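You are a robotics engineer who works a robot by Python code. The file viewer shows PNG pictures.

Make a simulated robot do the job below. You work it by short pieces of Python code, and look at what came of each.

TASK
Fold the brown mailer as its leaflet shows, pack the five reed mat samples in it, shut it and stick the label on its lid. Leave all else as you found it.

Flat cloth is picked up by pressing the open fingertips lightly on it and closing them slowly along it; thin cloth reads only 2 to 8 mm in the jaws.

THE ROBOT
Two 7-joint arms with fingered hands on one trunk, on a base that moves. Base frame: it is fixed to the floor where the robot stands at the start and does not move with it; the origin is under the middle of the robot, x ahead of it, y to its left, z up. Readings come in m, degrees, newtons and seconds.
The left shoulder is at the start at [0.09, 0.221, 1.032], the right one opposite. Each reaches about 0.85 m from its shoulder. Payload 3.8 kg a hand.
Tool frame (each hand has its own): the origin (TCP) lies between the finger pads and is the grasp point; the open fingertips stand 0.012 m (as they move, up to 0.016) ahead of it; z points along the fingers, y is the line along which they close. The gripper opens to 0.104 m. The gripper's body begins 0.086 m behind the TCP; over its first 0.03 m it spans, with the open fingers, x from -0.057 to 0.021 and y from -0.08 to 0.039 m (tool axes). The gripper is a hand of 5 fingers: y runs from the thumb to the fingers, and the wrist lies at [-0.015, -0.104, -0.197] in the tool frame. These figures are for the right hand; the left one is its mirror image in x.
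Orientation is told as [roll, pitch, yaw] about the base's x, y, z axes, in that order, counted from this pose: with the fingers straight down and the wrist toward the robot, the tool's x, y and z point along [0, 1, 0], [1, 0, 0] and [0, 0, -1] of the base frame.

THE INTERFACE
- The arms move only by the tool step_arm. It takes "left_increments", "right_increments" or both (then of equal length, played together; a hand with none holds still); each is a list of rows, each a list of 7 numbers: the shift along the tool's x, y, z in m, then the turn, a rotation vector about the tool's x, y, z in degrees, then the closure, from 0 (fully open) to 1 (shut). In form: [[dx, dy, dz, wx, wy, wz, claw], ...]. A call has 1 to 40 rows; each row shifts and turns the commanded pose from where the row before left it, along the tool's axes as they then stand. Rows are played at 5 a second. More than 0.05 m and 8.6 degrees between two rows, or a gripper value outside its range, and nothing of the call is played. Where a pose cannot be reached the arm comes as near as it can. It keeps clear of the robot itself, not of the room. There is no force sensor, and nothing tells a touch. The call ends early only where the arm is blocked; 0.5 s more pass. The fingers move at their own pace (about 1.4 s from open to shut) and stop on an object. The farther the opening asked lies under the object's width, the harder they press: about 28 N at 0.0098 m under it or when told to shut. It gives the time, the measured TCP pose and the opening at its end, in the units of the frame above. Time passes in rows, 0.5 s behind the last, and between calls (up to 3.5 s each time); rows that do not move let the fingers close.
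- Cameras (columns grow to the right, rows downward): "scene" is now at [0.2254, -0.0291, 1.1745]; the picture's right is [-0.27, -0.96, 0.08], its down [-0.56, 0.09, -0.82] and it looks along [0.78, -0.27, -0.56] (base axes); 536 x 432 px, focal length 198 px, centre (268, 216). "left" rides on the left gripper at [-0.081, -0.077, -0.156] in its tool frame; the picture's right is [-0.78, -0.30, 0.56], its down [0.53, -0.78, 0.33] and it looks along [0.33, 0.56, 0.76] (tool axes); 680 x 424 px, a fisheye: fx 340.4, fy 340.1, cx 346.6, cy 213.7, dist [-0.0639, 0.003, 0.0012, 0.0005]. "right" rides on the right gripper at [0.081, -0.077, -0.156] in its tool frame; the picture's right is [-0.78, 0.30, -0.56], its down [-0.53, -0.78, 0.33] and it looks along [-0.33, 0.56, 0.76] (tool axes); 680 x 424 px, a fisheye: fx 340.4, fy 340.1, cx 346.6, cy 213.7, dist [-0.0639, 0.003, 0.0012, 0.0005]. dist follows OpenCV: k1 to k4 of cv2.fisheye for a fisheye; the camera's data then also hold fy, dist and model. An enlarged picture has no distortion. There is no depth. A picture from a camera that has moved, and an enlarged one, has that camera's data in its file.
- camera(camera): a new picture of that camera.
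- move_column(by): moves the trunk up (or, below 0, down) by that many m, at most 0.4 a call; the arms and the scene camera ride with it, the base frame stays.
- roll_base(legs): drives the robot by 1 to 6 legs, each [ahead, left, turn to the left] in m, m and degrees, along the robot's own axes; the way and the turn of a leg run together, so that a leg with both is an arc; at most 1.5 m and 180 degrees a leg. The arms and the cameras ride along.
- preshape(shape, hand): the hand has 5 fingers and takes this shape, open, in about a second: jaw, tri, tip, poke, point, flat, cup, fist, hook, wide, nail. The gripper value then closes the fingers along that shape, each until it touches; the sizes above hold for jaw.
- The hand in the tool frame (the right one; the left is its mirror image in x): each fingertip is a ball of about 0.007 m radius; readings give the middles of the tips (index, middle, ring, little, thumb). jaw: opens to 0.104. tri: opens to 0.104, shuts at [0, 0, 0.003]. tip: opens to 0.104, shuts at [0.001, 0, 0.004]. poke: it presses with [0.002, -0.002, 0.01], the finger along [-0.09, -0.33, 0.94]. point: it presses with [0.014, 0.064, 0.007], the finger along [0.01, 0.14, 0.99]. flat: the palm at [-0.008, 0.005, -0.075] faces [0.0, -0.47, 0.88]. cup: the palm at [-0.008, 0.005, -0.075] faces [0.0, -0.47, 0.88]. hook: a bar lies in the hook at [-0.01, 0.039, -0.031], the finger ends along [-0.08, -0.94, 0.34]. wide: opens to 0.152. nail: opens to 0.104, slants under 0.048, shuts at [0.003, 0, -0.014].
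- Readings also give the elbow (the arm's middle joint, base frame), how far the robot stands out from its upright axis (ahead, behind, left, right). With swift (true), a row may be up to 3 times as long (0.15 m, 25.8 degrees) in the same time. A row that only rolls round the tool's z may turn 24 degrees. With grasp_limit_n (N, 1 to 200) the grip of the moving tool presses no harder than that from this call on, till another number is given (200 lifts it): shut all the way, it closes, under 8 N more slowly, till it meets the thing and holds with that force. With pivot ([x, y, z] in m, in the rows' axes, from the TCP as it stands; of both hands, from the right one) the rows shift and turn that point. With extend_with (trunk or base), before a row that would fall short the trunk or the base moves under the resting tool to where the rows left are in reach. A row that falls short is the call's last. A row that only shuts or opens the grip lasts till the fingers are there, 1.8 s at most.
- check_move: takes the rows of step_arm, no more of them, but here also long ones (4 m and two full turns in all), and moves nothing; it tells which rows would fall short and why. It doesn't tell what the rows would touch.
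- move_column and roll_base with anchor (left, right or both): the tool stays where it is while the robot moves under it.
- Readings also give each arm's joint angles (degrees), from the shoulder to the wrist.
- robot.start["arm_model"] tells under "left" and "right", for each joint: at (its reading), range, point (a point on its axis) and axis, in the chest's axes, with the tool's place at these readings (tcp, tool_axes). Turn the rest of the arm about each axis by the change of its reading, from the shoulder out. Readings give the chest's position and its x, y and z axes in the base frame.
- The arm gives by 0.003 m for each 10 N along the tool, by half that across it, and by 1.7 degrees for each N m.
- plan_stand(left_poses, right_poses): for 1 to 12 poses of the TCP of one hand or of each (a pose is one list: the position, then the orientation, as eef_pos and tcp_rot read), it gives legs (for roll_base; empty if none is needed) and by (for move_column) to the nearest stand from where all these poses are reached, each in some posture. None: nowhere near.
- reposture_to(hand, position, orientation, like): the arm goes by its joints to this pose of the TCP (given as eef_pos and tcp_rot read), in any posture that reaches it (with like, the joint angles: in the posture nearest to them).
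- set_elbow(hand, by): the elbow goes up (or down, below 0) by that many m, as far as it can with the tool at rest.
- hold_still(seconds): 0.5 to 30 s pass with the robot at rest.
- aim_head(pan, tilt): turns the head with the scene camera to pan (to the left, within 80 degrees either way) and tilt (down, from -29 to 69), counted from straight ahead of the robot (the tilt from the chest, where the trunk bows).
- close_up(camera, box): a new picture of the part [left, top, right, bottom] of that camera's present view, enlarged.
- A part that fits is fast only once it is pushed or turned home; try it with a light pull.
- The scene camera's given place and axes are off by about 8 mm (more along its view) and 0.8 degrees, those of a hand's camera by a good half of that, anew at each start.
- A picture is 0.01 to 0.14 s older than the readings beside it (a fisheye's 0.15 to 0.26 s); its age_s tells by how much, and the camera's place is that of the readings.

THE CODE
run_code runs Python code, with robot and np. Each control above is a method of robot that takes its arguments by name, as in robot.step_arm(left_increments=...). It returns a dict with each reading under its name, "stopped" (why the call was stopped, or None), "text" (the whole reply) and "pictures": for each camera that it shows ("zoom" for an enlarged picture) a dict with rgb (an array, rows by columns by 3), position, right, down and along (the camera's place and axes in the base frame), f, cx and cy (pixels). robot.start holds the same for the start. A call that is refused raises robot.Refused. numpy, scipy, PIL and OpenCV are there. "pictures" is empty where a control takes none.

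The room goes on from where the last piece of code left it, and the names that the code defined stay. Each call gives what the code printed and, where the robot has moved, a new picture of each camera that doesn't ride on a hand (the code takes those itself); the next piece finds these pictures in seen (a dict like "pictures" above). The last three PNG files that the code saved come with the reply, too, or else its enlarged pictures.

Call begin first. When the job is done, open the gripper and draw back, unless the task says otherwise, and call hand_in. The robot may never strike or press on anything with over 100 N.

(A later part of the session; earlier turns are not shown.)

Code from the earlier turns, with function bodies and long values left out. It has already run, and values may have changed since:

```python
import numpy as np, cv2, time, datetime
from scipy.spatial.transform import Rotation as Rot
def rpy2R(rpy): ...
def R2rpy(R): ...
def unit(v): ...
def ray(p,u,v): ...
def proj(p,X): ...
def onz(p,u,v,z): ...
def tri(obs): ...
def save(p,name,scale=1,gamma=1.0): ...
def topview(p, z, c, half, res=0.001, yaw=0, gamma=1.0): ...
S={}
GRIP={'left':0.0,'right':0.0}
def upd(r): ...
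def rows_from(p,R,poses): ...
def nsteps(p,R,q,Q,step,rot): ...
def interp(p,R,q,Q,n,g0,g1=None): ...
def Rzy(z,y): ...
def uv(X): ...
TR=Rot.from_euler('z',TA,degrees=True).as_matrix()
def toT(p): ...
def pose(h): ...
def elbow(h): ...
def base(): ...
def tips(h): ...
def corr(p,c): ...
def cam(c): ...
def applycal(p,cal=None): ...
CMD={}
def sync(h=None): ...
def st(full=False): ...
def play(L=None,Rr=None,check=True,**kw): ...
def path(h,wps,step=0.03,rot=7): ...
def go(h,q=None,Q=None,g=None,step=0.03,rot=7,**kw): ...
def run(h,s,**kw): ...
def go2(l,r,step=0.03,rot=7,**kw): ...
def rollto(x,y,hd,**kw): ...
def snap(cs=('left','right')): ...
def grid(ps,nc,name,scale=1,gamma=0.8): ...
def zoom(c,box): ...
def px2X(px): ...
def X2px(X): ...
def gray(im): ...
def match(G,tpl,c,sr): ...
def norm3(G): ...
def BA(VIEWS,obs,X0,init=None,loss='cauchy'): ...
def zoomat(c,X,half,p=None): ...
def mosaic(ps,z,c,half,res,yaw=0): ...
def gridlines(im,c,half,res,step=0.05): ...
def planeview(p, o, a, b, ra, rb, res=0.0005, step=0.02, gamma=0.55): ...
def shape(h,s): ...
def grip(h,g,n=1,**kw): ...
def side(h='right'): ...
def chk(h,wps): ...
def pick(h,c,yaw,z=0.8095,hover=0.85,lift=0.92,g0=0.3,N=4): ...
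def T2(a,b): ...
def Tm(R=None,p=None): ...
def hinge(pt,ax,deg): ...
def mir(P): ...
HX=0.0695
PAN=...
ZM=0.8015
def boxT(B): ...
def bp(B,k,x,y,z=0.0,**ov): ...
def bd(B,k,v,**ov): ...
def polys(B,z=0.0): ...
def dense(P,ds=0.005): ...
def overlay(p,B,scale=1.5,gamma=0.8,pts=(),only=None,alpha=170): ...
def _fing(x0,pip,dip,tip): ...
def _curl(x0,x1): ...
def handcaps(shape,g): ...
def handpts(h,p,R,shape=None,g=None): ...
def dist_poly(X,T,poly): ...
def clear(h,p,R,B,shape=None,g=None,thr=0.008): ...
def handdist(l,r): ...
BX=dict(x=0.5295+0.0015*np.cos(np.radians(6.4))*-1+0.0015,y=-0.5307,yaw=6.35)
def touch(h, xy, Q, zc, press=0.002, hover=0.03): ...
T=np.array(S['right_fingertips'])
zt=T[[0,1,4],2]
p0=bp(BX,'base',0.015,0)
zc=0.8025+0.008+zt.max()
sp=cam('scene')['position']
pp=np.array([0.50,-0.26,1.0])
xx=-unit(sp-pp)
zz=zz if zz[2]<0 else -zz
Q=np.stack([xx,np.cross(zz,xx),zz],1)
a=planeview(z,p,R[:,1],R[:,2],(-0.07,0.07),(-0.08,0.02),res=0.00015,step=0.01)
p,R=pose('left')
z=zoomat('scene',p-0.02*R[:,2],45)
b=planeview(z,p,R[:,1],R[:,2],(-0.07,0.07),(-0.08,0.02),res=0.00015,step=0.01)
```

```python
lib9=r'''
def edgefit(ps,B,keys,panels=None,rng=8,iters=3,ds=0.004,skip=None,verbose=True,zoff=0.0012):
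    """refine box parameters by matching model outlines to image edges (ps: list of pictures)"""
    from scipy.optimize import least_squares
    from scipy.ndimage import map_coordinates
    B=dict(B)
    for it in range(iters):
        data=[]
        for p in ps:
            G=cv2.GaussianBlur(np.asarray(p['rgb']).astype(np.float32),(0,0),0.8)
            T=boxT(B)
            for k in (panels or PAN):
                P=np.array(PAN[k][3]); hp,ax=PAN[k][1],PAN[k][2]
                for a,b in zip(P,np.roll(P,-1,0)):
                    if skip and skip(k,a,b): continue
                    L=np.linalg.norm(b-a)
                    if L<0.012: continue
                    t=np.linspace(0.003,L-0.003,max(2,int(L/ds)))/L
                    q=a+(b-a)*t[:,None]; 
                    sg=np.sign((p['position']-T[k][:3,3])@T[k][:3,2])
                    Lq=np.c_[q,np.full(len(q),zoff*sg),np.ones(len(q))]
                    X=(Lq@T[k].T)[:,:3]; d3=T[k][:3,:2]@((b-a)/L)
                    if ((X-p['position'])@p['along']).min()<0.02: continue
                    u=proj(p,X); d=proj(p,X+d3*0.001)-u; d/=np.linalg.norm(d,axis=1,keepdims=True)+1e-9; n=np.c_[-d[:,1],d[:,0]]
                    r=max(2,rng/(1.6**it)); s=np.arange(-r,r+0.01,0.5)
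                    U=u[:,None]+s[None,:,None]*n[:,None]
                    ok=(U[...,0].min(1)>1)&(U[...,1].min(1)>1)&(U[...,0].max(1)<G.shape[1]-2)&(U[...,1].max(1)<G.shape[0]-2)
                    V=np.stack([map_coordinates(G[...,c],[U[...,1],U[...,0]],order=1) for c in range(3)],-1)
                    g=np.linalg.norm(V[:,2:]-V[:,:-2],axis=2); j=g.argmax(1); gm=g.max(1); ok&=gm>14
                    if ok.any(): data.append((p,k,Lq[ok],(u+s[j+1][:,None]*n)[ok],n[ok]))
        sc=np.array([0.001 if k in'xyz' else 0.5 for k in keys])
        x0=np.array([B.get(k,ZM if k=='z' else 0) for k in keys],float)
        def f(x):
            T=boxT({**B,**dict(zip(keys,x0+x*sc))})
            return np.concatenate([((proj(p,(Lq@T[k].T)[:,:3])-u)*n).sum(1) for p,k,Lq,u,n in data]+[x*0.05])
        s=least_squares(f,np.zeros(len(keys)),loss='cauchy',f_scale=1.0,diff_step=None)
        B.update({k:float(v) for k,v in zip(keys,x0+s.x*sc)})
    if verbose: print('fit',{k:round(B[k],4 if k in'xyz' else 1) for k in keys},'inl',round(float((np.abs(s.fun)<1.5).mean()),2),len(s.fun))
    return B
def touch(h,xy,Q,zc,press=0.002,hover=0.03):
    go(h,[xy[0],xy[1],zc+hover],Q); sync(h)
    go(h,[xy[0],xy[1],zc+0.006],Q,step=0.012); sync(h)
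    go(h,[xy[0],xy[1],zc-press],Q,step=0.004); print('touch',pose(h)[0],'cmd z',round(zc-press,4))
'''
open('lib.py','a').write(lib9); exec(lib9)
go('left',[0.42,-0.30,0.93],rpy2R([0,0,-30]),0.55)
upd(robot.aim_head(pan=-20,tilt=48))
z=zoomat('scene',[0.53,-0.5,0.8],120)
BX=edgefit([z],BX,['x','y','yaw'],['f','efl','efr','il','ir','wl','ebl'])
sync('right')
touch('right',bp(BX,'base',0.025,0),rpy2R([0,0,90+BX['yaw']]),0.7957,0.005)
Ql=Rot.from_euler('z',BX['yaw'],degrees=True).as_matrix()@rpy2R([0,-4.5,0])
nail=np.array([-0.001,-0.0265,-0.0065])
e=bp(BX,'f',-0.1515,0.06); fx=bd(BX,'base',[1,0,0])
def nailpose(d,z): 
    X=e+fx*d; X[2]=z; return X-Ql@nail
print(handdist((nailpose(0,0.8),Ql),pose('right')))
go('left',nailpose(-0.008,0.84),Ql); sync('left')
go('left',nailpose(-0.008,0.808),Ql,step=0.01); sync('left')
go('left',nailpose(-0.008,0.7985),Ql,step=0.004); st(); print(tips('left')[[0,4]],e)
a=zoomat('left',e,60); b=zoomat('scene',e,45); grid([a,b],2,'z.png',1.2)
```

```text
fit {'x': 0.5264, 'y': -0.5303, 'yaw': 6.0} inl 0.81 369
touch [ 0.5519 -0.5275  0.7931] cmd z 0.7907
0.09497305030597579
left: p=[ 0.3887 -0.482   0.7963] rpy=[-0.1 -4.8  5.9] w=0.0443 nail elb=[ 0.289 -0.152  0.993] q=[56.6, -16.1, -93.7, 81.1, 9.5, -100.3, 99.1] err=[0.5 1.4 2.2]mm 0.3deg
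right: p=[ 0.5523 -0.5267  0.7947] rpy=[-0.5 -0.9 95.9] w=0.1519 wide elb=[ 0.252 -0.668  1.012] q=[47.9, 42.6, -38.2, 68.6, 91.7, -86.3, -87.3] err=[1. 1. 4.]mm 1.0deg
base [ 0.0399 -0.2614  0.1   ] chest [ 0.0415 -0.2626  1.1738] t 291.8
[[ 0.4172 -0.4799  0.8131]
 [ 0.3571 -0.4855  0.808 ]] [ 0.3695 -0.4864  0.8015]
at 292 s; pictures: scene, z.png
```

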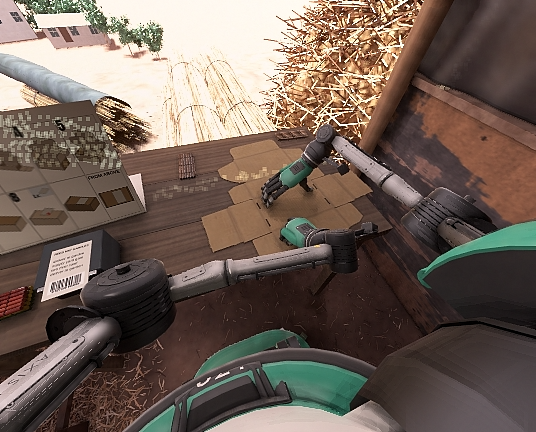

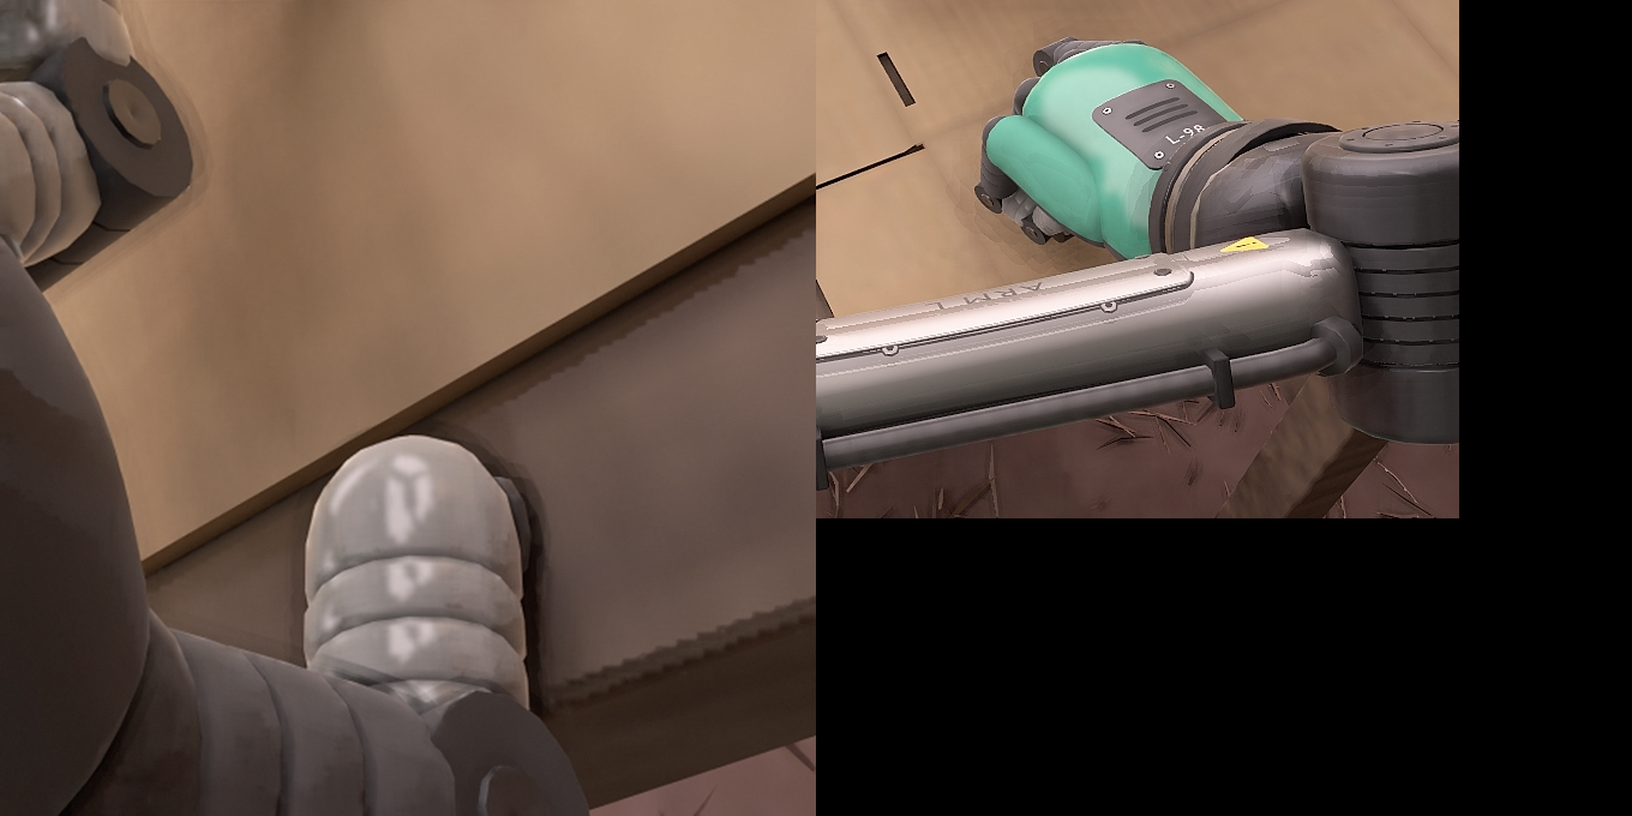

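```python
ims=[]
for d in[-0.002,0.002,0.006]:
    go('left',nailpose(d,0.7985),Ql,step=0.002); print(d,pose('left')[0]-CMD['left'][0],tips('left')[[0,4]].ravel())
    ims.append(zoomat('left',e,60))
z=zoomat('scene',[0.53,-0.4,0.8],120); ims.append(overlay(z,BX,1.3))
grid(ims,2,'z.png',0.9)
```

```text
-0.002 [-0.0021 -0.      0.0025] [ 0.4207 -0.4807  0.8133  0.3593 -0.4863  0.8084]
0.002 [-0.0025  0.0002  0.0023] [ 0.4243 -0.4801  0.813   0.3646 -0.4869  0.8084]
0.006 [-0.0037 -0.001   0.002 ] [ 0.427  -0.4809  0.8127  0.3655 -0.4882  0.8078]
at 294 s; pictures: scene, z.png
```

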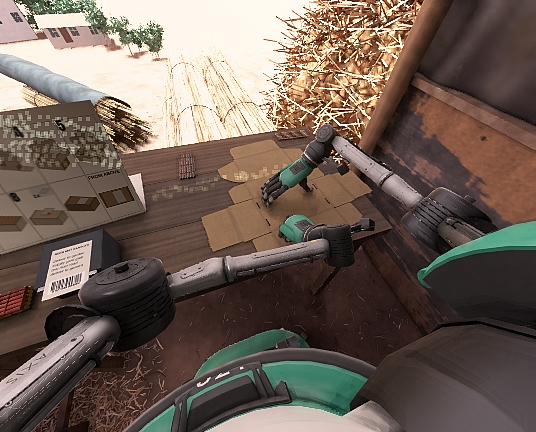

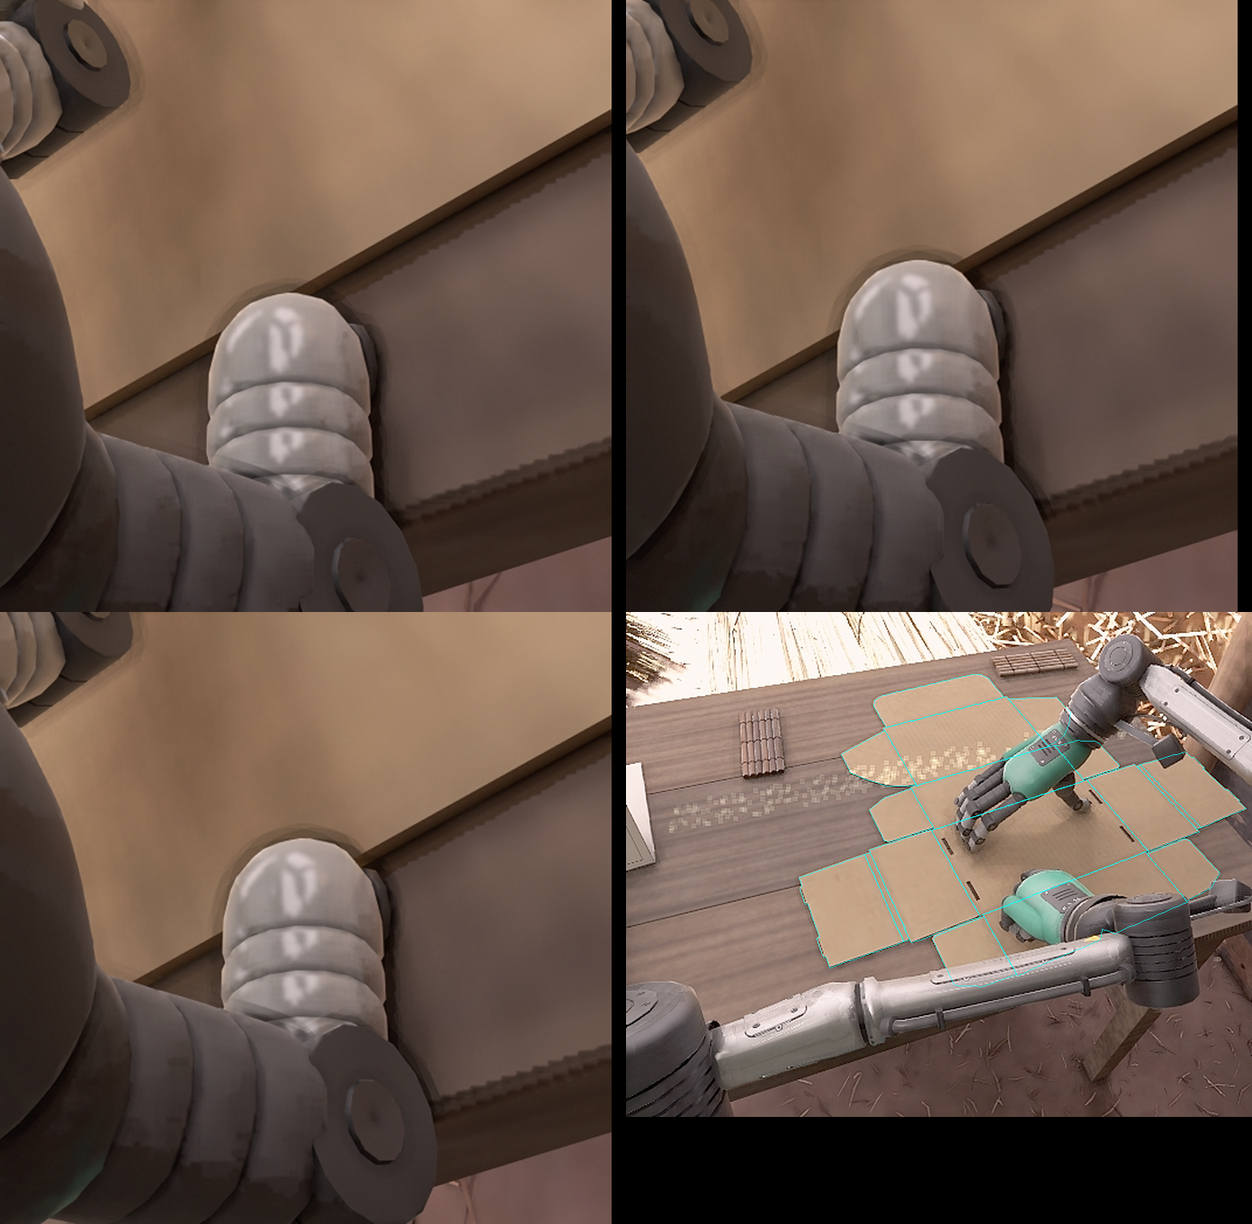

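```python
def arc(phi,d=0.008):
    r=0.082-d; a=np.radians(phi)
    return nailpose(0.082-r*np.cos(a),0.8005+r*np.sin(a))
ims=[]
go('left',nailpose(0.008,0.7995),Ql,step=0.002)
for phis in[(2,4,6,8),(11,14,17,20)]:
    run('left',[(arc(f),Ql,GRIP['left']) for f in phis]); print(phis,pose('left')[0]-CMD['left'][0],tips('left')[[0,4]].ravel())
    ims.append(zoomat('left',e,90))
z=zoomat('scene',[0.43,-0.45,0.8],70); ims.append(overlay(z,BX,1.3))
grid(ims,2,'z.png',0.9)
```

```text
(2, 4, 6, 8) [-0.0028 -0.0003 -0.0009] [ 0.4306 -0.4799  0.8223  0.3698 -0.4861  0.8166]
(11, 14, 17, 20) [-0.0035  0.002  -0.0012] [ 0.4335 -0.4771  0.837   0.3728 -0.4835  0.8313]
at 298 s; pictures: scene, z.png
```

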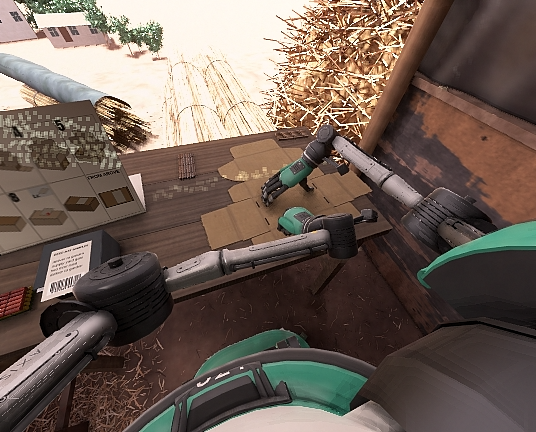

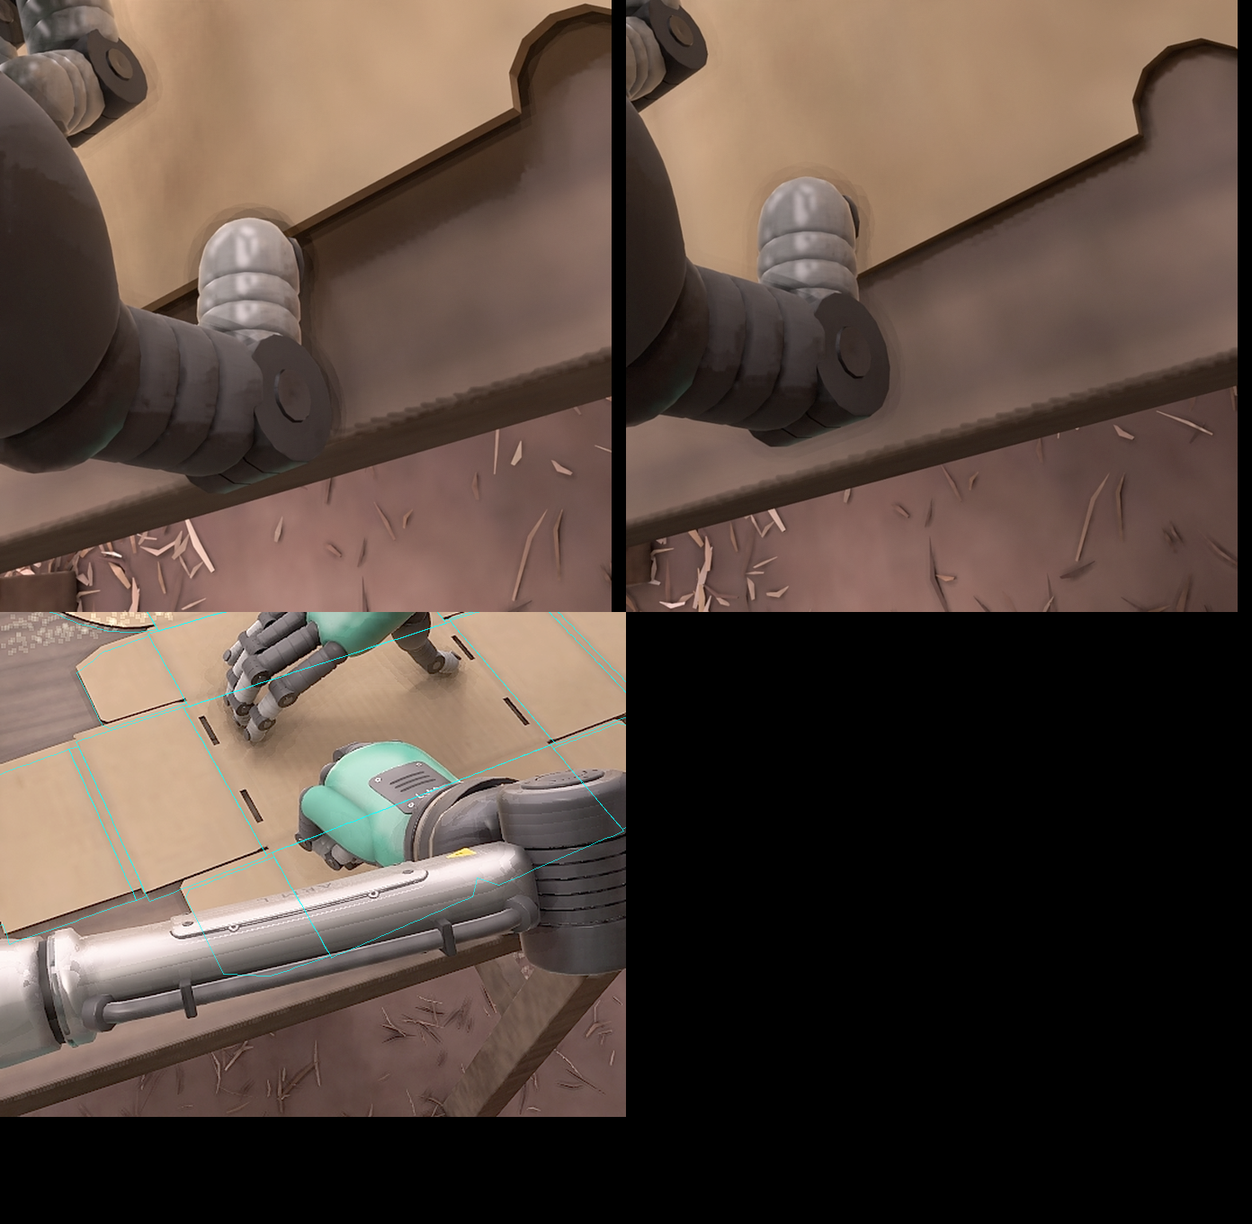

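```python
go2(([0.46,-0.30,0.92],rpy2R([0,-15,-15])),([0.56,-0.62,0.90],rpy2R([0,-5,60])))
go('right',[0.56,-0.72,0.90],rpy2R([0,-15,10]))
shape('left','point'); shape('right','point'); sync()
print(S['left_fingertips'][0],S['right_fingertips'][0])
z=zoomat('scene',[0.53,-0.5,0.8],120)
BX=edgefit([z],BX,['x','y','yaw'],['f','efl','efr','il','wl','ebl','tuck'])
def tipat(h,X,Q,i=0): return np.array(X)-Q@np.array(S[h+'_fingertips'][i])
Ql=rpy2R([0,-15,-15]); Qr=rpy2R([0,-15,10])
def corners(B,z,m=0.0):
    a=bp(B,'base',0.078+m,0.1835+m); b=bp(B,'base',0.078+m,-0.1835-m); a[2]=b[2]=z
    return (tipat('left',a,Ql),Ql),(tipat('right',b,Qr),Qr)
go2(*corners(BX,0.84,0.003)); sync()
go2(*corners(BX,0.815,0.003),step=0.01); sync()
go2(*corners(BX,0.805,0.003),step=0.004); st(); print(tips('left')[0],tips('right')[0])
a=zoomat('left',tips('left')[0],100); b=zoomat('right',tips('right')[0],100); grid([a,b],2,'z.png',1)
```

```text
[-0.0145, 0.0631, -0.0001] [0.0139, 0.0671, -0.0018]
fit {'x': 0.5315, 'y': -0.5295, 'yaw': 5.5} inl 0.84 407
CHECK: right hand would fall short: row 3 (row 3: joint 1, 5 at its end (1 is at the shoulder); short by 0.009 m and 0.0 degrees; another posture of the arm reaches the last pose; with extend_with the robot looks for a place from which the rows are in reach)
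left fingertips at the last pose, as now bent (base frame): [[0.679, 0.05, 0.816], [0.594, 0.045, 0.853], [0.586, 0.059, 0.857], [0.58, 0.07, 0.862], [0.645, 0.035, 0.834]]
right fingertips at the last pose, as now bent (base frame): [[0.916, -0.243, 0.816], [0.872, -0.317, 0.853], [0.88, -0.332, 0.858], [0.888, -0.34, 0.862], [0.887, -0.267, 0.834]]
Traceback (most recent call last):
  File "code44", line 14, in <module>
    go2(*corners(BX,0.815,0.003),step=0.01); sync()
    ~~~^^^^^^^^^^^^^^^^^^^^^^^^^^^^^^^^^^^^
RuntimeError: not reachable
at 307 s; pictures: scene, 459_zoom.png
```

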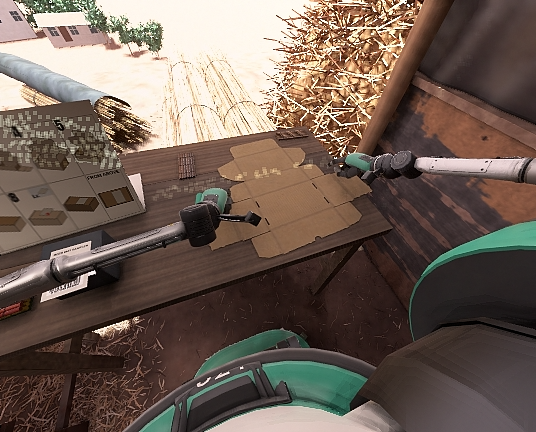

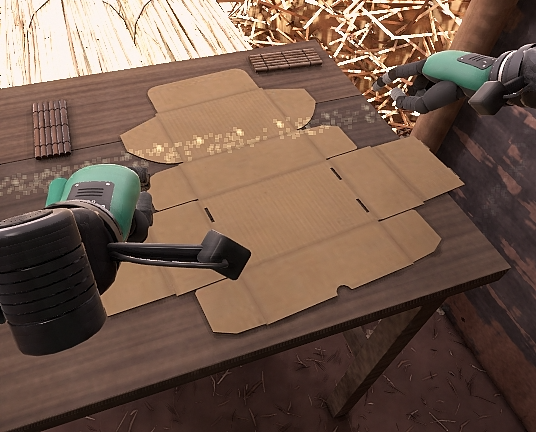

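```python
lib10=r'''
AM=robot.start['arm_model']
def chestT():
    return Tm(TR.T@np.array(S['chest axes']).T,TR.T@np.array(S['chest position']))
def fk(h,q,C=None):
    m=AM[h]; T=np.eye(4); pts=[]
    for i in range(7):
        pts.append((T@np.array([*m['point'][i],1]))[:3])
        T=T@hinge(m['point'][i],unit(m['axis'][i]),q[i]-m['at'][i])
    A=np.array(m['tool_axes']).T; U,_,V=np.linalg.svd(A)
    T=T@Tm(U@V,m['tcp']); C=chestT() if C is None else C
    return C@T,np.array(pts)@C[:3,:3].T+C[:3,3]
def ik(h,p,R,q0=None,C=None,w=0.003):
    from scipy.optimize import least_squares
    rg=np.array(AM[h]['range']); C=chestT() if C is None else C
    q0=np.array([45,40,-30,100,50,-70,10.]) if q0 is None else np.array(q0,float)
    mid=rg.mean(1); hw=(rg[:,1]-rg[:,0])/2
    def f(q):
        T,_=fk(h,q,C)
        return np.r_[(T[:3,3]-p)*10,Rot.from_matrix(T[:3,:3].T@R).as_rotvec()*2,w*(q-q0)/50,w*3*((q-mid)/hw)**6]
    s=least_squares(f,np.clip(q0,rg[:,0]+1,rg[:,1]-1),bounds=(rg[:,0],rg[:,1]),x_scale=30,max_nfev=60)
    return s.x,np.linalg.norm(s.fun[:3])/10,np.degrees(np.linalg.norm(s.fun[3:6])/2)
def repost(h,p=None,R=None,like=None):
    p0,R0_=pose(h); p=p0 if p is None else np.array(p,float); R=R0_ if R is None else R
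    q,e1,e2=ik(h,p,R,like); print('ik',np.round(q),round(e1,4),round(e2,1),'elbow',fk(h,q)[1][3])
    r=upd(robot.reposture_to(hand=h,position=[float(v) for v in TR@p],orientation=[float(v) for v in R2rpy(TR@R)],like=[float(v) for v in q])); sync(h); return r
def tipat(h,X,Q,i=0): return np.array(X)-Q@np.array(S[h+'_fingertips'][i])
'''
open('lib.py','a').write(lib10); exec(lib10)
st()
for h in('left','right'): print(fk(h,S[h+'_joint angles'])[0][:3,3]-pose(h)[0],fk(h,S[h+'_joint angles'])[1][3]-elbow(h))
print(ik('right',*pose('right')))
```

```text
left: p=[ 0.5387 -0.3067  0.8234] rpy=[  0.  -15.  -15.3] w=0.0 point elb=[0.318 0.066 1.028] q=[65.9, 27.0, -89.3, 106.8, 9.1, -67.9, 78.1] err=[0. 0. 0.]mm 0.0deg
right: p=[ 0.5686 -0.7302  0.8198] rpy=[  0.1 -14.9   9.8] w=0.0961 point elb=[ 0.146 -0.77   1.165] q=[-65.6, 98.0, 38.6, 89.6, 130.6, -5.4, -39.7] err=[0. 0. 0.]mm 0.0deg
base [ 0.0399 -0.2614  0.1   ] chest [ 0.0431 -0.2637  1.1729] t 307.1
[-0.0017 -0.001   0.0001] [-0.0017 -0.0018  0.0002]
[-0.0002 -0.0028 -0.0006] [ 0.0009 -0.0009 -0.0011]
(array([  3.7036,  45.2777,  13.5173,  90.0747,  65.3677, -48.1604, -25.9635]), np.float64(7.752378372080711e-07), np.float64(0.00038710180580355517))
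at 307 s; pictures: none, as the robot has not moved
```

```python
go('right',[0.57,-0.72,0.96])
repost('right'); st()
go2(*corners(BX,0.84,0.003)); sync()
go2(*corners(BX,0.815,0.003),step=0.01); sync()
go2(*corners(BX,0.805,0.003),step=0.004); st(); print(tips('left')[0],tips('right')[0])
a=zoomat('left',tips('left')[0],100); b=zoomat('right',tips('right')[0],100); grid([a,b],2,'z.png',1)
```

```text
ik [ 12.  47.  22. 101.  61. -69. -16.] 0.0 0.0 elbow [ 0.1293 -0.7045  0.9795]
left: p=[ 0.5381 -0.3066  0.8236] rpy=[  0.  -15.1 -15.1] w=0.0 point elb=[0.318 0.066 1.031] q=[66.8, 27.1, -90.3, 106.8, 9.3, -67.8, 79.1] err=[-0.5  0.1  0.2]mm 0.2deg
right: p=[ 0.5684 -0.7201  0.959 ] rpy=[  0.2 -15.4  10. ] w=0.0961 point elb=[ 0.127 -0.704  0.983] q=[11.8, 47.1, 22.1, 101.3, 61.6, -68.4, -15.7] err=[0. 0. 0.]mm 0.0deg
base [ 0.0399 -0.2614  0.1   ] chest [ 0.0428 -0.2637  1.1732] t 310.4
left: p=[ 0.5399 -0.307   0.7894] rpy=[ -0.1 -15.3 -14.5] w=0.0 point elb=[0.31  0.057 1.018] q=[63.4, 25.5, -91.3, 102.0, 5.0, -64.9, 80.8] err=[ 0.7 -0.7  0.8]mm 0.6deg
right: p=[ 0.5697 -0.7325  0.7889] rpy=[ -0.  -15.1   9.9] w=0.0 point elb=[ 0.113 -0.667  0.943] q=[7.0, 37.0, 16.4, 85.3, 62.0, -50.1, -34.4] err=[-2.7 -0.7  0.1]mm 0.1deg
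base [ 0.0399 -0.2613  0.1   ] chest [ 0.0428 -0.2632  1.173 ] t 314.0
[ 0.5952 -0.3363  0.8062] [ 0.6268 -0.7088  0.8046]
at 314 s; pictures: scene, z.png
```

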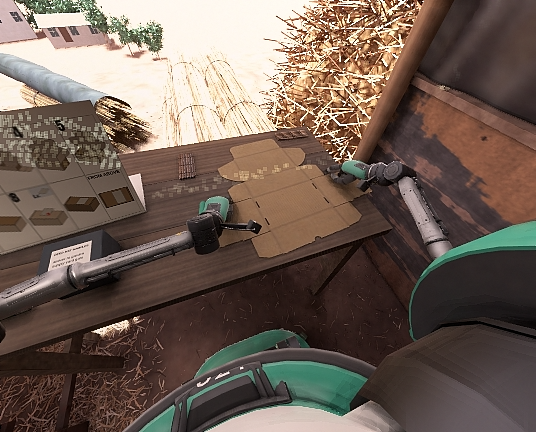

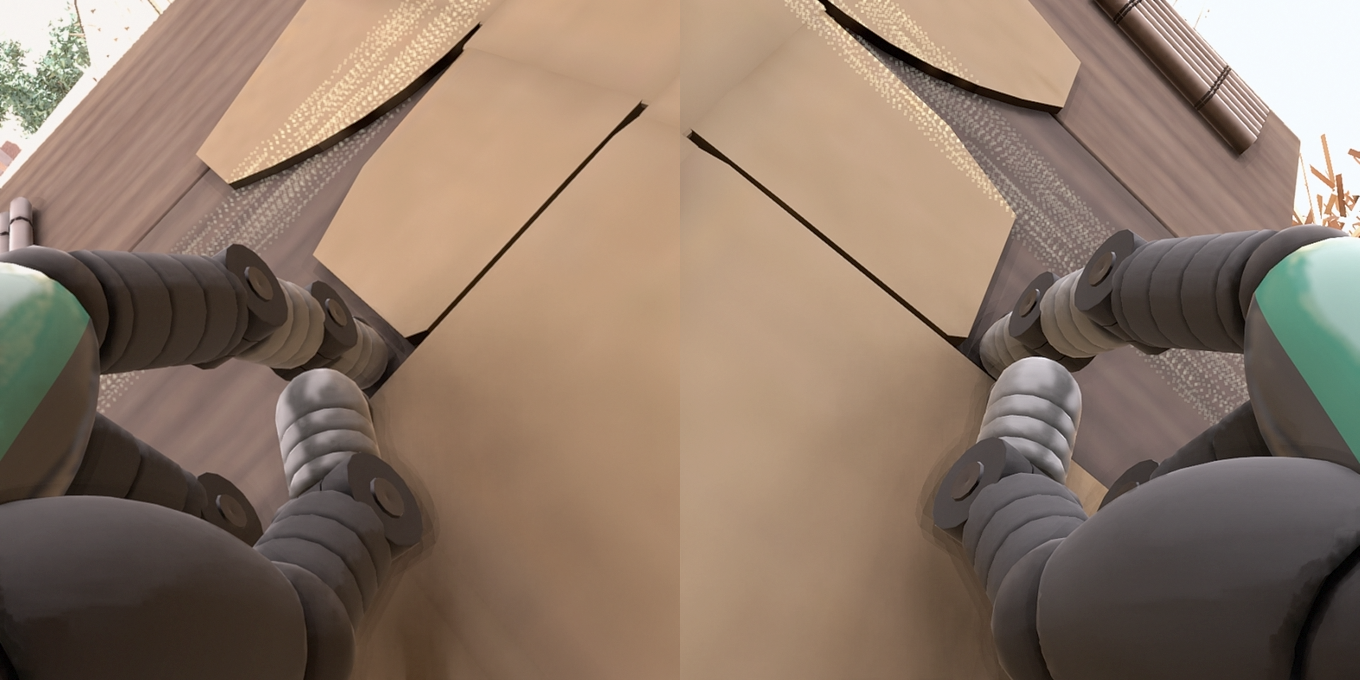

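```python
TL=np.array(S['left_fingertips'][0]); TRr=np.array(S['right_fingertips'][0]); print(TL,TRr)
def corners(B,z,m=0.0):
    a=bp(B,'base',0.077+m,0.1825+m); b=bp(B,'base',0.077+m,-0.1825-m); a[2]=z[0]; b[2]=z[1]
    return (a-Ql@TL,Ql),(b-Qr@TRr,Qr)
go2(*corners(BX,(0.8035,0.803),0.003),step=0.004); st(); print(tips('left')[0],tips('right')[0])
B1={**BX,'x':0.485,'y':-0.50,'yaw':2.5}
go2(*corners(B1,(0.803,0.8025),0.0),step=0.006); st(); print(tips('left')[0],tips('right')[0])
z=zoomat('scene',[0.53,-0.5,0.8],130); save(overlay(z,B1,2),'z.png')
```

```text
[-0.0145  0.0631 -0.0001] [0.0135 0.0623 0.0005]
left: p=[ 0.5385 -0.307   0.7886] rpy=[ -0.  -15.2 -14.6] w=0.0961 point elb=[0.312 0.056 1.017] q=[63.2, 25.3, -91.3, 101.9, 4.7, -65.0, 81.0] err=[0.1 0.4 1.5]mm 0.4deg
right: p=[ 0.5701 -0.7301  0.788 ] rpy=[ -0.1 -15.3   9.9] w=0.0 point elb=[ 0.108 -0.665  0.942] q=[6.5, 36.7, 16.5, 85.7, 61.9, -49.7, -34.3] err=[-1.7  0.2  0.6]mm 0.3deg
base [ 0.0399 -0.2614  0.1   ] chest [ 0.0428 -0.263   1.173 ] t 314.7
[ 0.5948 -0.3351  0.8069] [ 0.6283 -0.7067  0.8048]
left: p=[ 0.4991 -0.2855  0.7891] rpy=[ -0.1 -15.6 -14.5] w=0.0 point elb=[0.298 0.082 1.017] q=[61.3, 31.3, -93.4, 111.6, 0.6, -68.7, 83.9] err=[ 0.2 -1.   2.5]mm 0.8deg
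right: p=[ 0.5119 -0.7019  0.7878] rpy=[ -0.  -15.3   9.7] w=0.0 point elb=[ 0.049 -0.65   0.929] q=[-8.0, 32.7, 23.6, 101.0, 59.4, -50.1, -30.1] err=[-0.9  0.9  0.9]mm 0.4deg
base [ 0.0399 -0.2614  0.1   ] chest [ 0.0427 -0.2631  1.1734] t 317.4
[ 0.5542 -0.3136  0.8067] [ 0.5699 -0.6792  0.8043]
at 317 s; pictures: scene, z.png
```

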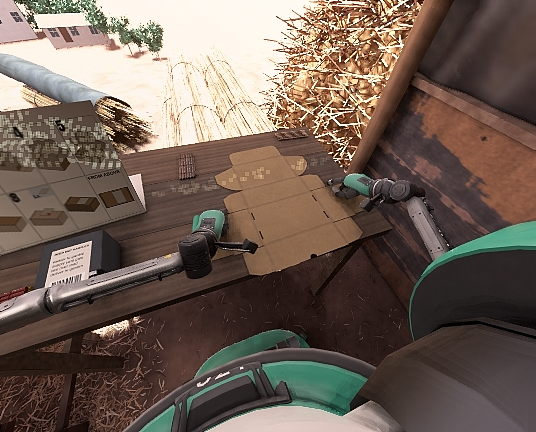

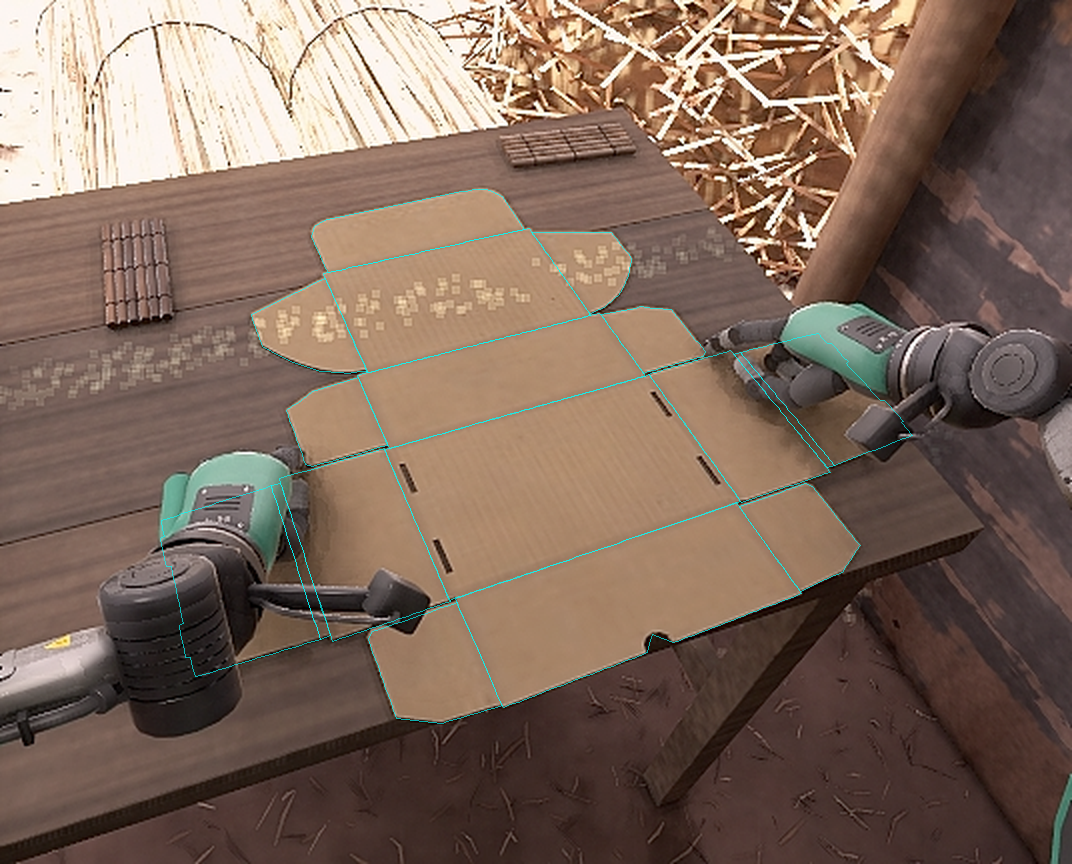

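```python
B1={**BX,'x':0.44,'y':-0.42,'yaw':0.0}
go2(*corners(B1,(0.803,0.8025),0.0),step=0.007); st()
go2((CMD['left'][0]+[0.004,0.003,0],),(CMD['right'][0]+[0.004,-0.003,0],))
go2(([0.46,-0.12,0.90],),([0.50,-0.68,0.90],))
z=zoomat('scene',[0.48,-0.42,0.8],135)
BX=edgefit([z],B1,['x','y','yaw'],['f','efl','efr','sl','sr','wl','wr','ebl','ebr','tuck'])
save(overlay(z,BX,2,pts=[(0.337,y,0.8) for y in(-0.1,-0.2,-0.65,-0.75)]),'z.png')
```

```text
left: p=[ 0.4611 -0.2089  0.7892] rpy=[ -0.1 -15.4 -14.5] w=0.0959 point elb=[0.252 0.156 1.033] q=[59.4, 47.9, -95.3, 124.9, -3.8, -65.4, 85.5] err=[-0.8 -1.2  2.6]mm 0.6deg
right: p=[ 0.4583 -0.6272  0.7876] rpy=[  0.1 -15.4   9.5] w=0.0 point elb=[-0.015 -0.609  0.921] q=[-20.6, 23.8, 23.6, 119.5, 48.5, -49.2, -21.6] err=[-1.7 -0.9  0.7]mm 0.6deg
base [ 0.0399 -0.2614  0.1   ] chest [ 0.0428 -0.2633  1.1725] t 320.7
fit {'x': 0.44, 'y': -0.4202, 'yaw': 0.0} inl 0.88 569
at 323 s; pictures: scene, z.png
```

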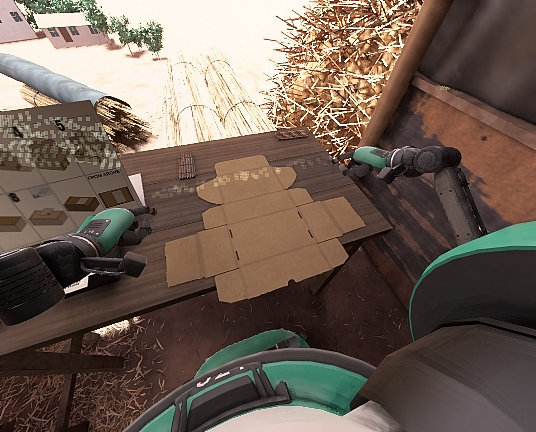

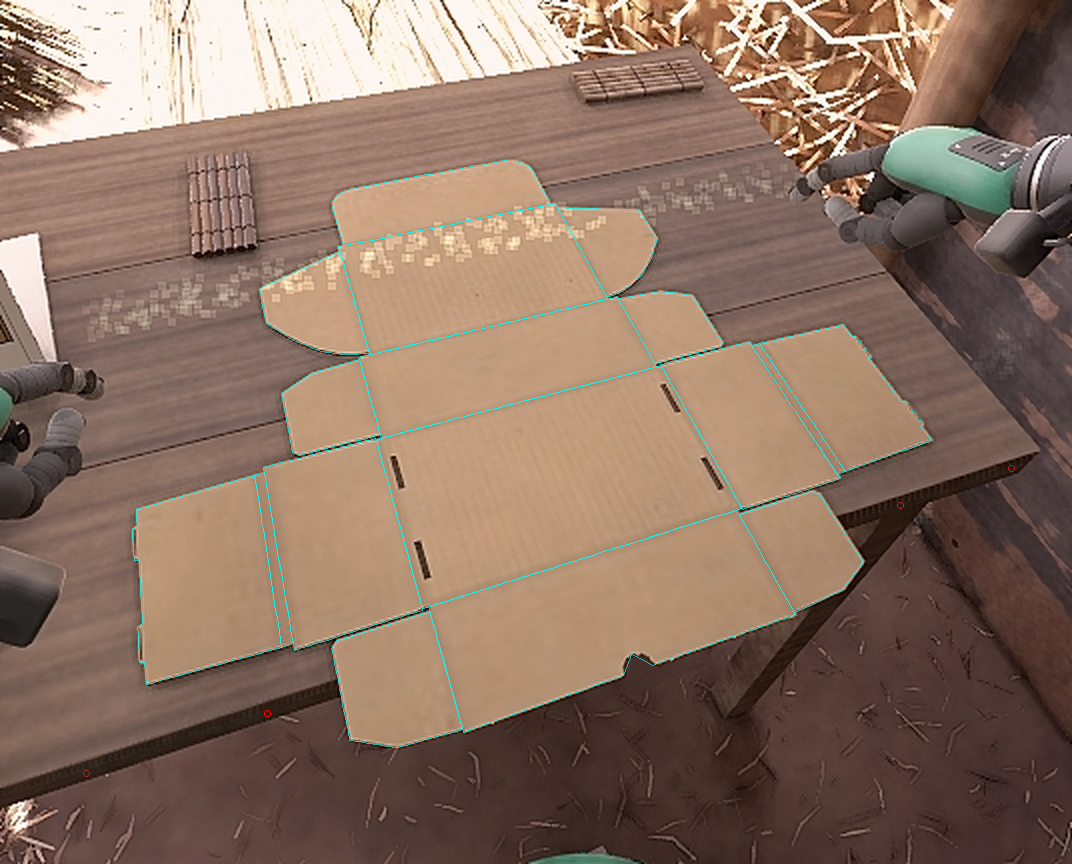

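```python
lib11=r'''
_hc0=handcaps if 'nail_ok' not in globals() else _hc0
nail_ok=True
def handcaps(shape,g):
    if shape!='nail' or g<0.45: return _hc0(shape,g)
    C=_hc0('fist',0)[:7]; s=(g-0.6)/0.3; li=lambda a,b:tuple(np.array(a)+(np.array(b)-np.array(a))*s)
    C+=_fing(11,li((57,-43),(45,-36)),li((44,-19),(29,-16)),(2,*li((28,-15),(12,-14))))
    m=(0,*li((-47,-53),(-46,-54))); i=(0,*li((-52,-21),(-37,-21))); t=(1,*li((-29,-15),(-13,-16)))
    C+=[((3,-25,-88),m,14),(m,i,9),(i,t,7.5)]
    return C+_curl(-9,-9)+_curl(-28,-25)+_curl(-46,-37)
_clear0=clear if '_clear0' not in globals() else _clear0
def RzB(B): return Rot.from_euler('z',B['yaw'],degrees=True).as_matrix()
'''
open('lib.py','a').write(lib11); exec(lib11)
src=open('lib.py').read()
i=src.index('def clear(h,p,R,B'); j=src.index('def handdist')
exec(src[i:j].replace('(0.337,-0.775,0.77)','(0.348,-0.775,0.775)'))
go2(([0.46,-0.14,0.97],rpy2R([0,-15,-25])),([0.50,-0.60,0.95],rpy2R([0,-5,50])))
rollto(-0.02,-0.26,0)
shape('right','wide'); shape('left','nail'); grip('left',0.55); sync()
upd(robot.aim_head(pan=-18,tilt=48))
z=zoomat('scene',[0.48,-0.42,0.8],135)
BX=edgefit([z],BX,['x','y','yaw'],['f','efl','efr','sl','wl','wr','ebl','ebr','tuck'])
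go('right',[0.47,-0.44,0.90],rpy2R([0,0,90]))
touch('right',bp(BX,'base',0.022,0),rpy2R([0,0,90+BX['yaw']]),0.7957,0.005); st()
TH=np.array(S['left_fingertips'][4]); print(TH)
Ql=rpy2R([0,-27,-25])
def fwall(phi,r=0.071,n=-0.009,y=0.04): return bp(BX,'f',-HX-r,y,n,f=phi)-Ql@TH
for phi,r,n in[(0,0.11,-0.012),(0,0.071,-0.012),(0,0.071,-0.009),(20,0.071,-0.009),(45,0.071,-0.009),(70,0.071,-0.009),(90,0.071,-0.009)]:
    print(phi,clear('left',fwall(phi,r,n),Ql,{**BX,'f':phi}),round(handdist((fwall(phi,r,n),Ql),pose('right')),3))
chk('left',[([0.36,-0.3,0.92],Ql),(fwall(0,0.17,0.05),),(fwall(0,0.12,-0.012),),(fwall(0),),(fwall(45),),(fwall(90),)])
print(fwall(0,0.17,0.05),fwall(0,0.12,-0.012))
```

```text
fit {'x': 0.4402, 'y': -0.4204, 'yaw': 0.1} inl 0.86 520
touch [ 0.4613 -0.4207  0.7939] cmd z 0.7907
left: p=[ 0.4002 -0.1393  0.9713] rpy=[ -0.1 -14.7 -24.6] w=0.0459 nail elb=[0.123 0.231 1.144] q=[80.3, 74.4, -81.1, 143.7, 40.2, -55.3, 58.0] err=[-0.4 -0.4  0.2]mm 0.1deg
right: p=[ 0.4613 -0.4207  0.7939] rpy=[-0.1 -0.6 90. ] w=0.1518 wide elb=[ 0.166 -0.633  0.963] q=[35.4, 34.0, -28.7, 87.6, 76.5, -83.7, -66.7] err=[-0.9 -0.3  3.2]mm 0.6deg
base [-0.0229 -0.2661 -0.1   ] chest [-0.0186 -0.2624  1.1734] t 335.8
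[-0.0011 -0.0312 -0.0153]
0 {'f': (7, (-2, 31, -15))} 0.103
0 {'f': (3, (0, -52, -34))} 0.073
0 {'f': (1, (-1, -32, -15))} 0.073
20 {'f': (1, (-1, -32, -15))} 0.071
45 {'f': (1, (-1, -32, -15))} 0.056
70 {'f': (1, (-1, -32, -15))} 0.037
90 {'f': (1, (-1, -32, -15))} 0.02
left hand would fall short: row 1, 2 (row 1: joint 4 at its end (1 is at the shoulder); short by 0.163 m and 11.0 degrees; another posture of the arm reaches the last pose; with extend_with the robot looks for a place from which the rows are in reach)
[ 0.2326 -0.3944  0.852 ] [ 0.2826 -0.3943  0.79  ]
at 336 s; pictures: scene, 502_zoom.png
```

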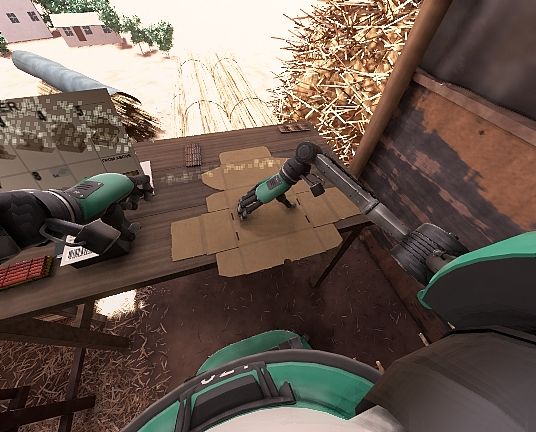

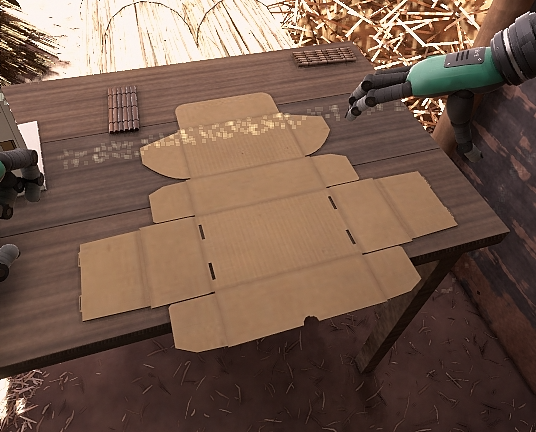

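```python
for P in[np.array([0.36,-0.30,0.92]),np.array([0.30,-0.39,0.86]),fwall(0,0.10,-0.012),fwall(45),fwall(90)]:
    q,e1,e2=ik('left',P,Ql); print(P,np.round(q),round(e1,4),np.round(fk('left',q)[1][[3,5]],3).tolist())
go('left',[0.45,-0.15,0.97]); repost('left'); st()
s=path('left',[([0.40,-0.28,0.92],Ql),([0.305,-0.39,0.86],),(fwall(0,0.10,-0.012),),(fwall(0),),(fwall(45),),(fwall(90),)])
print(robot.check_move(left_increments=rows_from(*CMD['left'],s))['text'])
```

```text
[ 0.36 -0.3   0.92] [ 18.  26. -55. 139. -14. -71.  41.] 0.0 [[0.091, 0.066, 0.905], [0.201, -0.209, 1.048]]
[ 0.3  -0.39  0.86] [ 16.  15. -74. 126. -36. -72.  52.] 0.0 [[0.076, 0.007, 0.885], [0.141, -0.299, 0.988]]
[ 0.3026 -0.3943  0.79  ] [ 13.  16. -73. 115. -42. -62.  59.] 0.0 [[0.057, 0.012, 0.883], [0.143, -0.303, 0.918]]
[ 0.346  -0.3942  0.8459] [ 19.  13. -68. 119. -31. -66.  50.] 0.0 [[0.09, -0.001, 0.887], [0.187, -0.303, 0.974]]
[ 0.3936 -0.3942  0.873 ] [ 25.  11. -63. 116. -22. -67.  46.] 0.0 [[0.124, -0.012, 0.896], [0.234, -0.303, 1.001]]
ik [ 33.  46. -29. 133.  36. -74.  29.] 0.0 0.0 elbow [0.1382 0.1577 0.9881]
left: p=[ 0.4499 -0.1517  0.9692] rpy=[ -0.3 -14.7 -24.7] w=0.0459 nail elb=[0.14  0.161 0.995] q=[34.1, 46.8, -30.6, 133.0, 37.0, -72.9, 30.6] err=[0. 0. 0.]mm 0.0deg
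right: p=[ 0.4613 -0.4201  0.7953] rpy=[ 0.  -0.8 90. ] w=0.1518 wide elb=[ 0.166 -0.633  0.963] q=[35.3, 34.0, -28.6, 87.4, 76.7, -83.6, -67.0] err=[-0.8  0.3  4.6]mm 0.8deg
base [-0.0228 -0.266  -0.1   ] chest [-0.0188 -0.2617  1.1752] t 338.6
every row is in reach
left fingertips at the last pose, as now bent (base frame): [[0.567, -0.108, 0.899], [0.521, -0.105, 0.913], [0.512, -0.09, 0.919], [0.506, -0.079, 0.925], [0.513, -0.116, 0.873]]
at 339 s; pictures: scene
```

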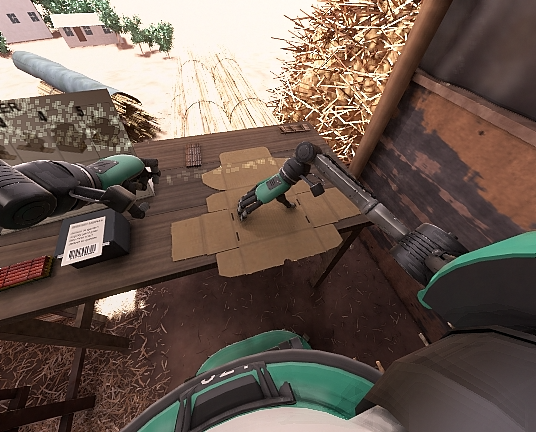

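```python
Ql=rpy2R([0,-27,-38])
for phi,r,n in[(0,0.10,-0.012),(0,0.071,-0.012),(0,0.071,-0.009),(45,0.071,-0.009),(90,0.071,-0.009)]:
    print(phi,clear('left',fwall(phi,r,n),Ql,{**BX,'f':phi}))
run('left',path('left',[([0.40,-0.28,0.92],Ql),(fwall(0,0.10,0.05),)])); sync('left')
go('left',fwall(0,0.10,-0.013),step=0.015); sync('left')
go('left',fwall(0,0.072,-0.013),step=0.01); st()
a=zoomat('left',tips('left')[4],130)
run('left',[(fwall(f),Ql,GRIP['left']) for f in np.arange(0,46,5)]); st()
b=zoomat('left',tips('left')[4],130); c=zoomat('right',bp(BX,'f',-0.11,0,f=45),200)
grid([a,b,overlay(c,{**BX,'f':45},1)],2,'z.png',0.9)
```

```text
0 {'f': (7, (-2, 31, -15))}
0 {'f': (0, (0, -52, -34))}
0 {'f': (-1, (0, -52, -34))}
45 {'f': (1, (-1, -32, -15))}
90 {'f': (1, (-1, -32, -15))}
left: p=[ 0.3258 -0.402   0.7892] rpy=[  0.4 -26.9 -37.9] w=0.0458 nail elb=[0.057 0.021 0.885] q=[11.0, 17.0, -63.8, 114.8, -25.0, -46.6, 40.3] err=[-0.9 -0.9  0.2]mm 0.1deg
right: p=[ 0.4612 -0.4199  0.7957] rpy=[-0.2 -1.  90.1] w=0.1512 wide elb=[ 0.166 -0.633  0.963] q=[35.3, 34.0, -28.6, 87.6, 76.8, -83.7, -66.9] err=[-1.   0.5  5. ]mm 1.0deg
base [-0.0229 -0.2661 -0.1   ] chest [-0.0173 -0.2621  1.1734] t 343.5
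left: p=[ 0.3404 -0.4035  0.8457] rpy=[ -0.2 -27.1 -38.1] w=0.0468 nail elb=[0.079 0.014 0.885] q=[16.4, 15.8, -62.6, 120.7, -16.7, -54.6, 35.5] err=[-1.7 -2.4 -0.2]mm 0.3deg
right: p=[ 0.4614 -0.4182  0.798 ] rpy=[-0.4 -1.1 89.7] w=0.1517 wide elb=[ 0.166 -0.633  0.963] q=[35.3, 34.0, -28.4, 87.9, 76.8, -83.5, -66.6] err=[-0.7  2.1  7.3]mm 1.2deg
base [-0.0228 -0.266  -0.1   ] chest [-0.0176 -0.2619  1.1731] t 346.0
at 346 s; pictures: scene, z.png
```

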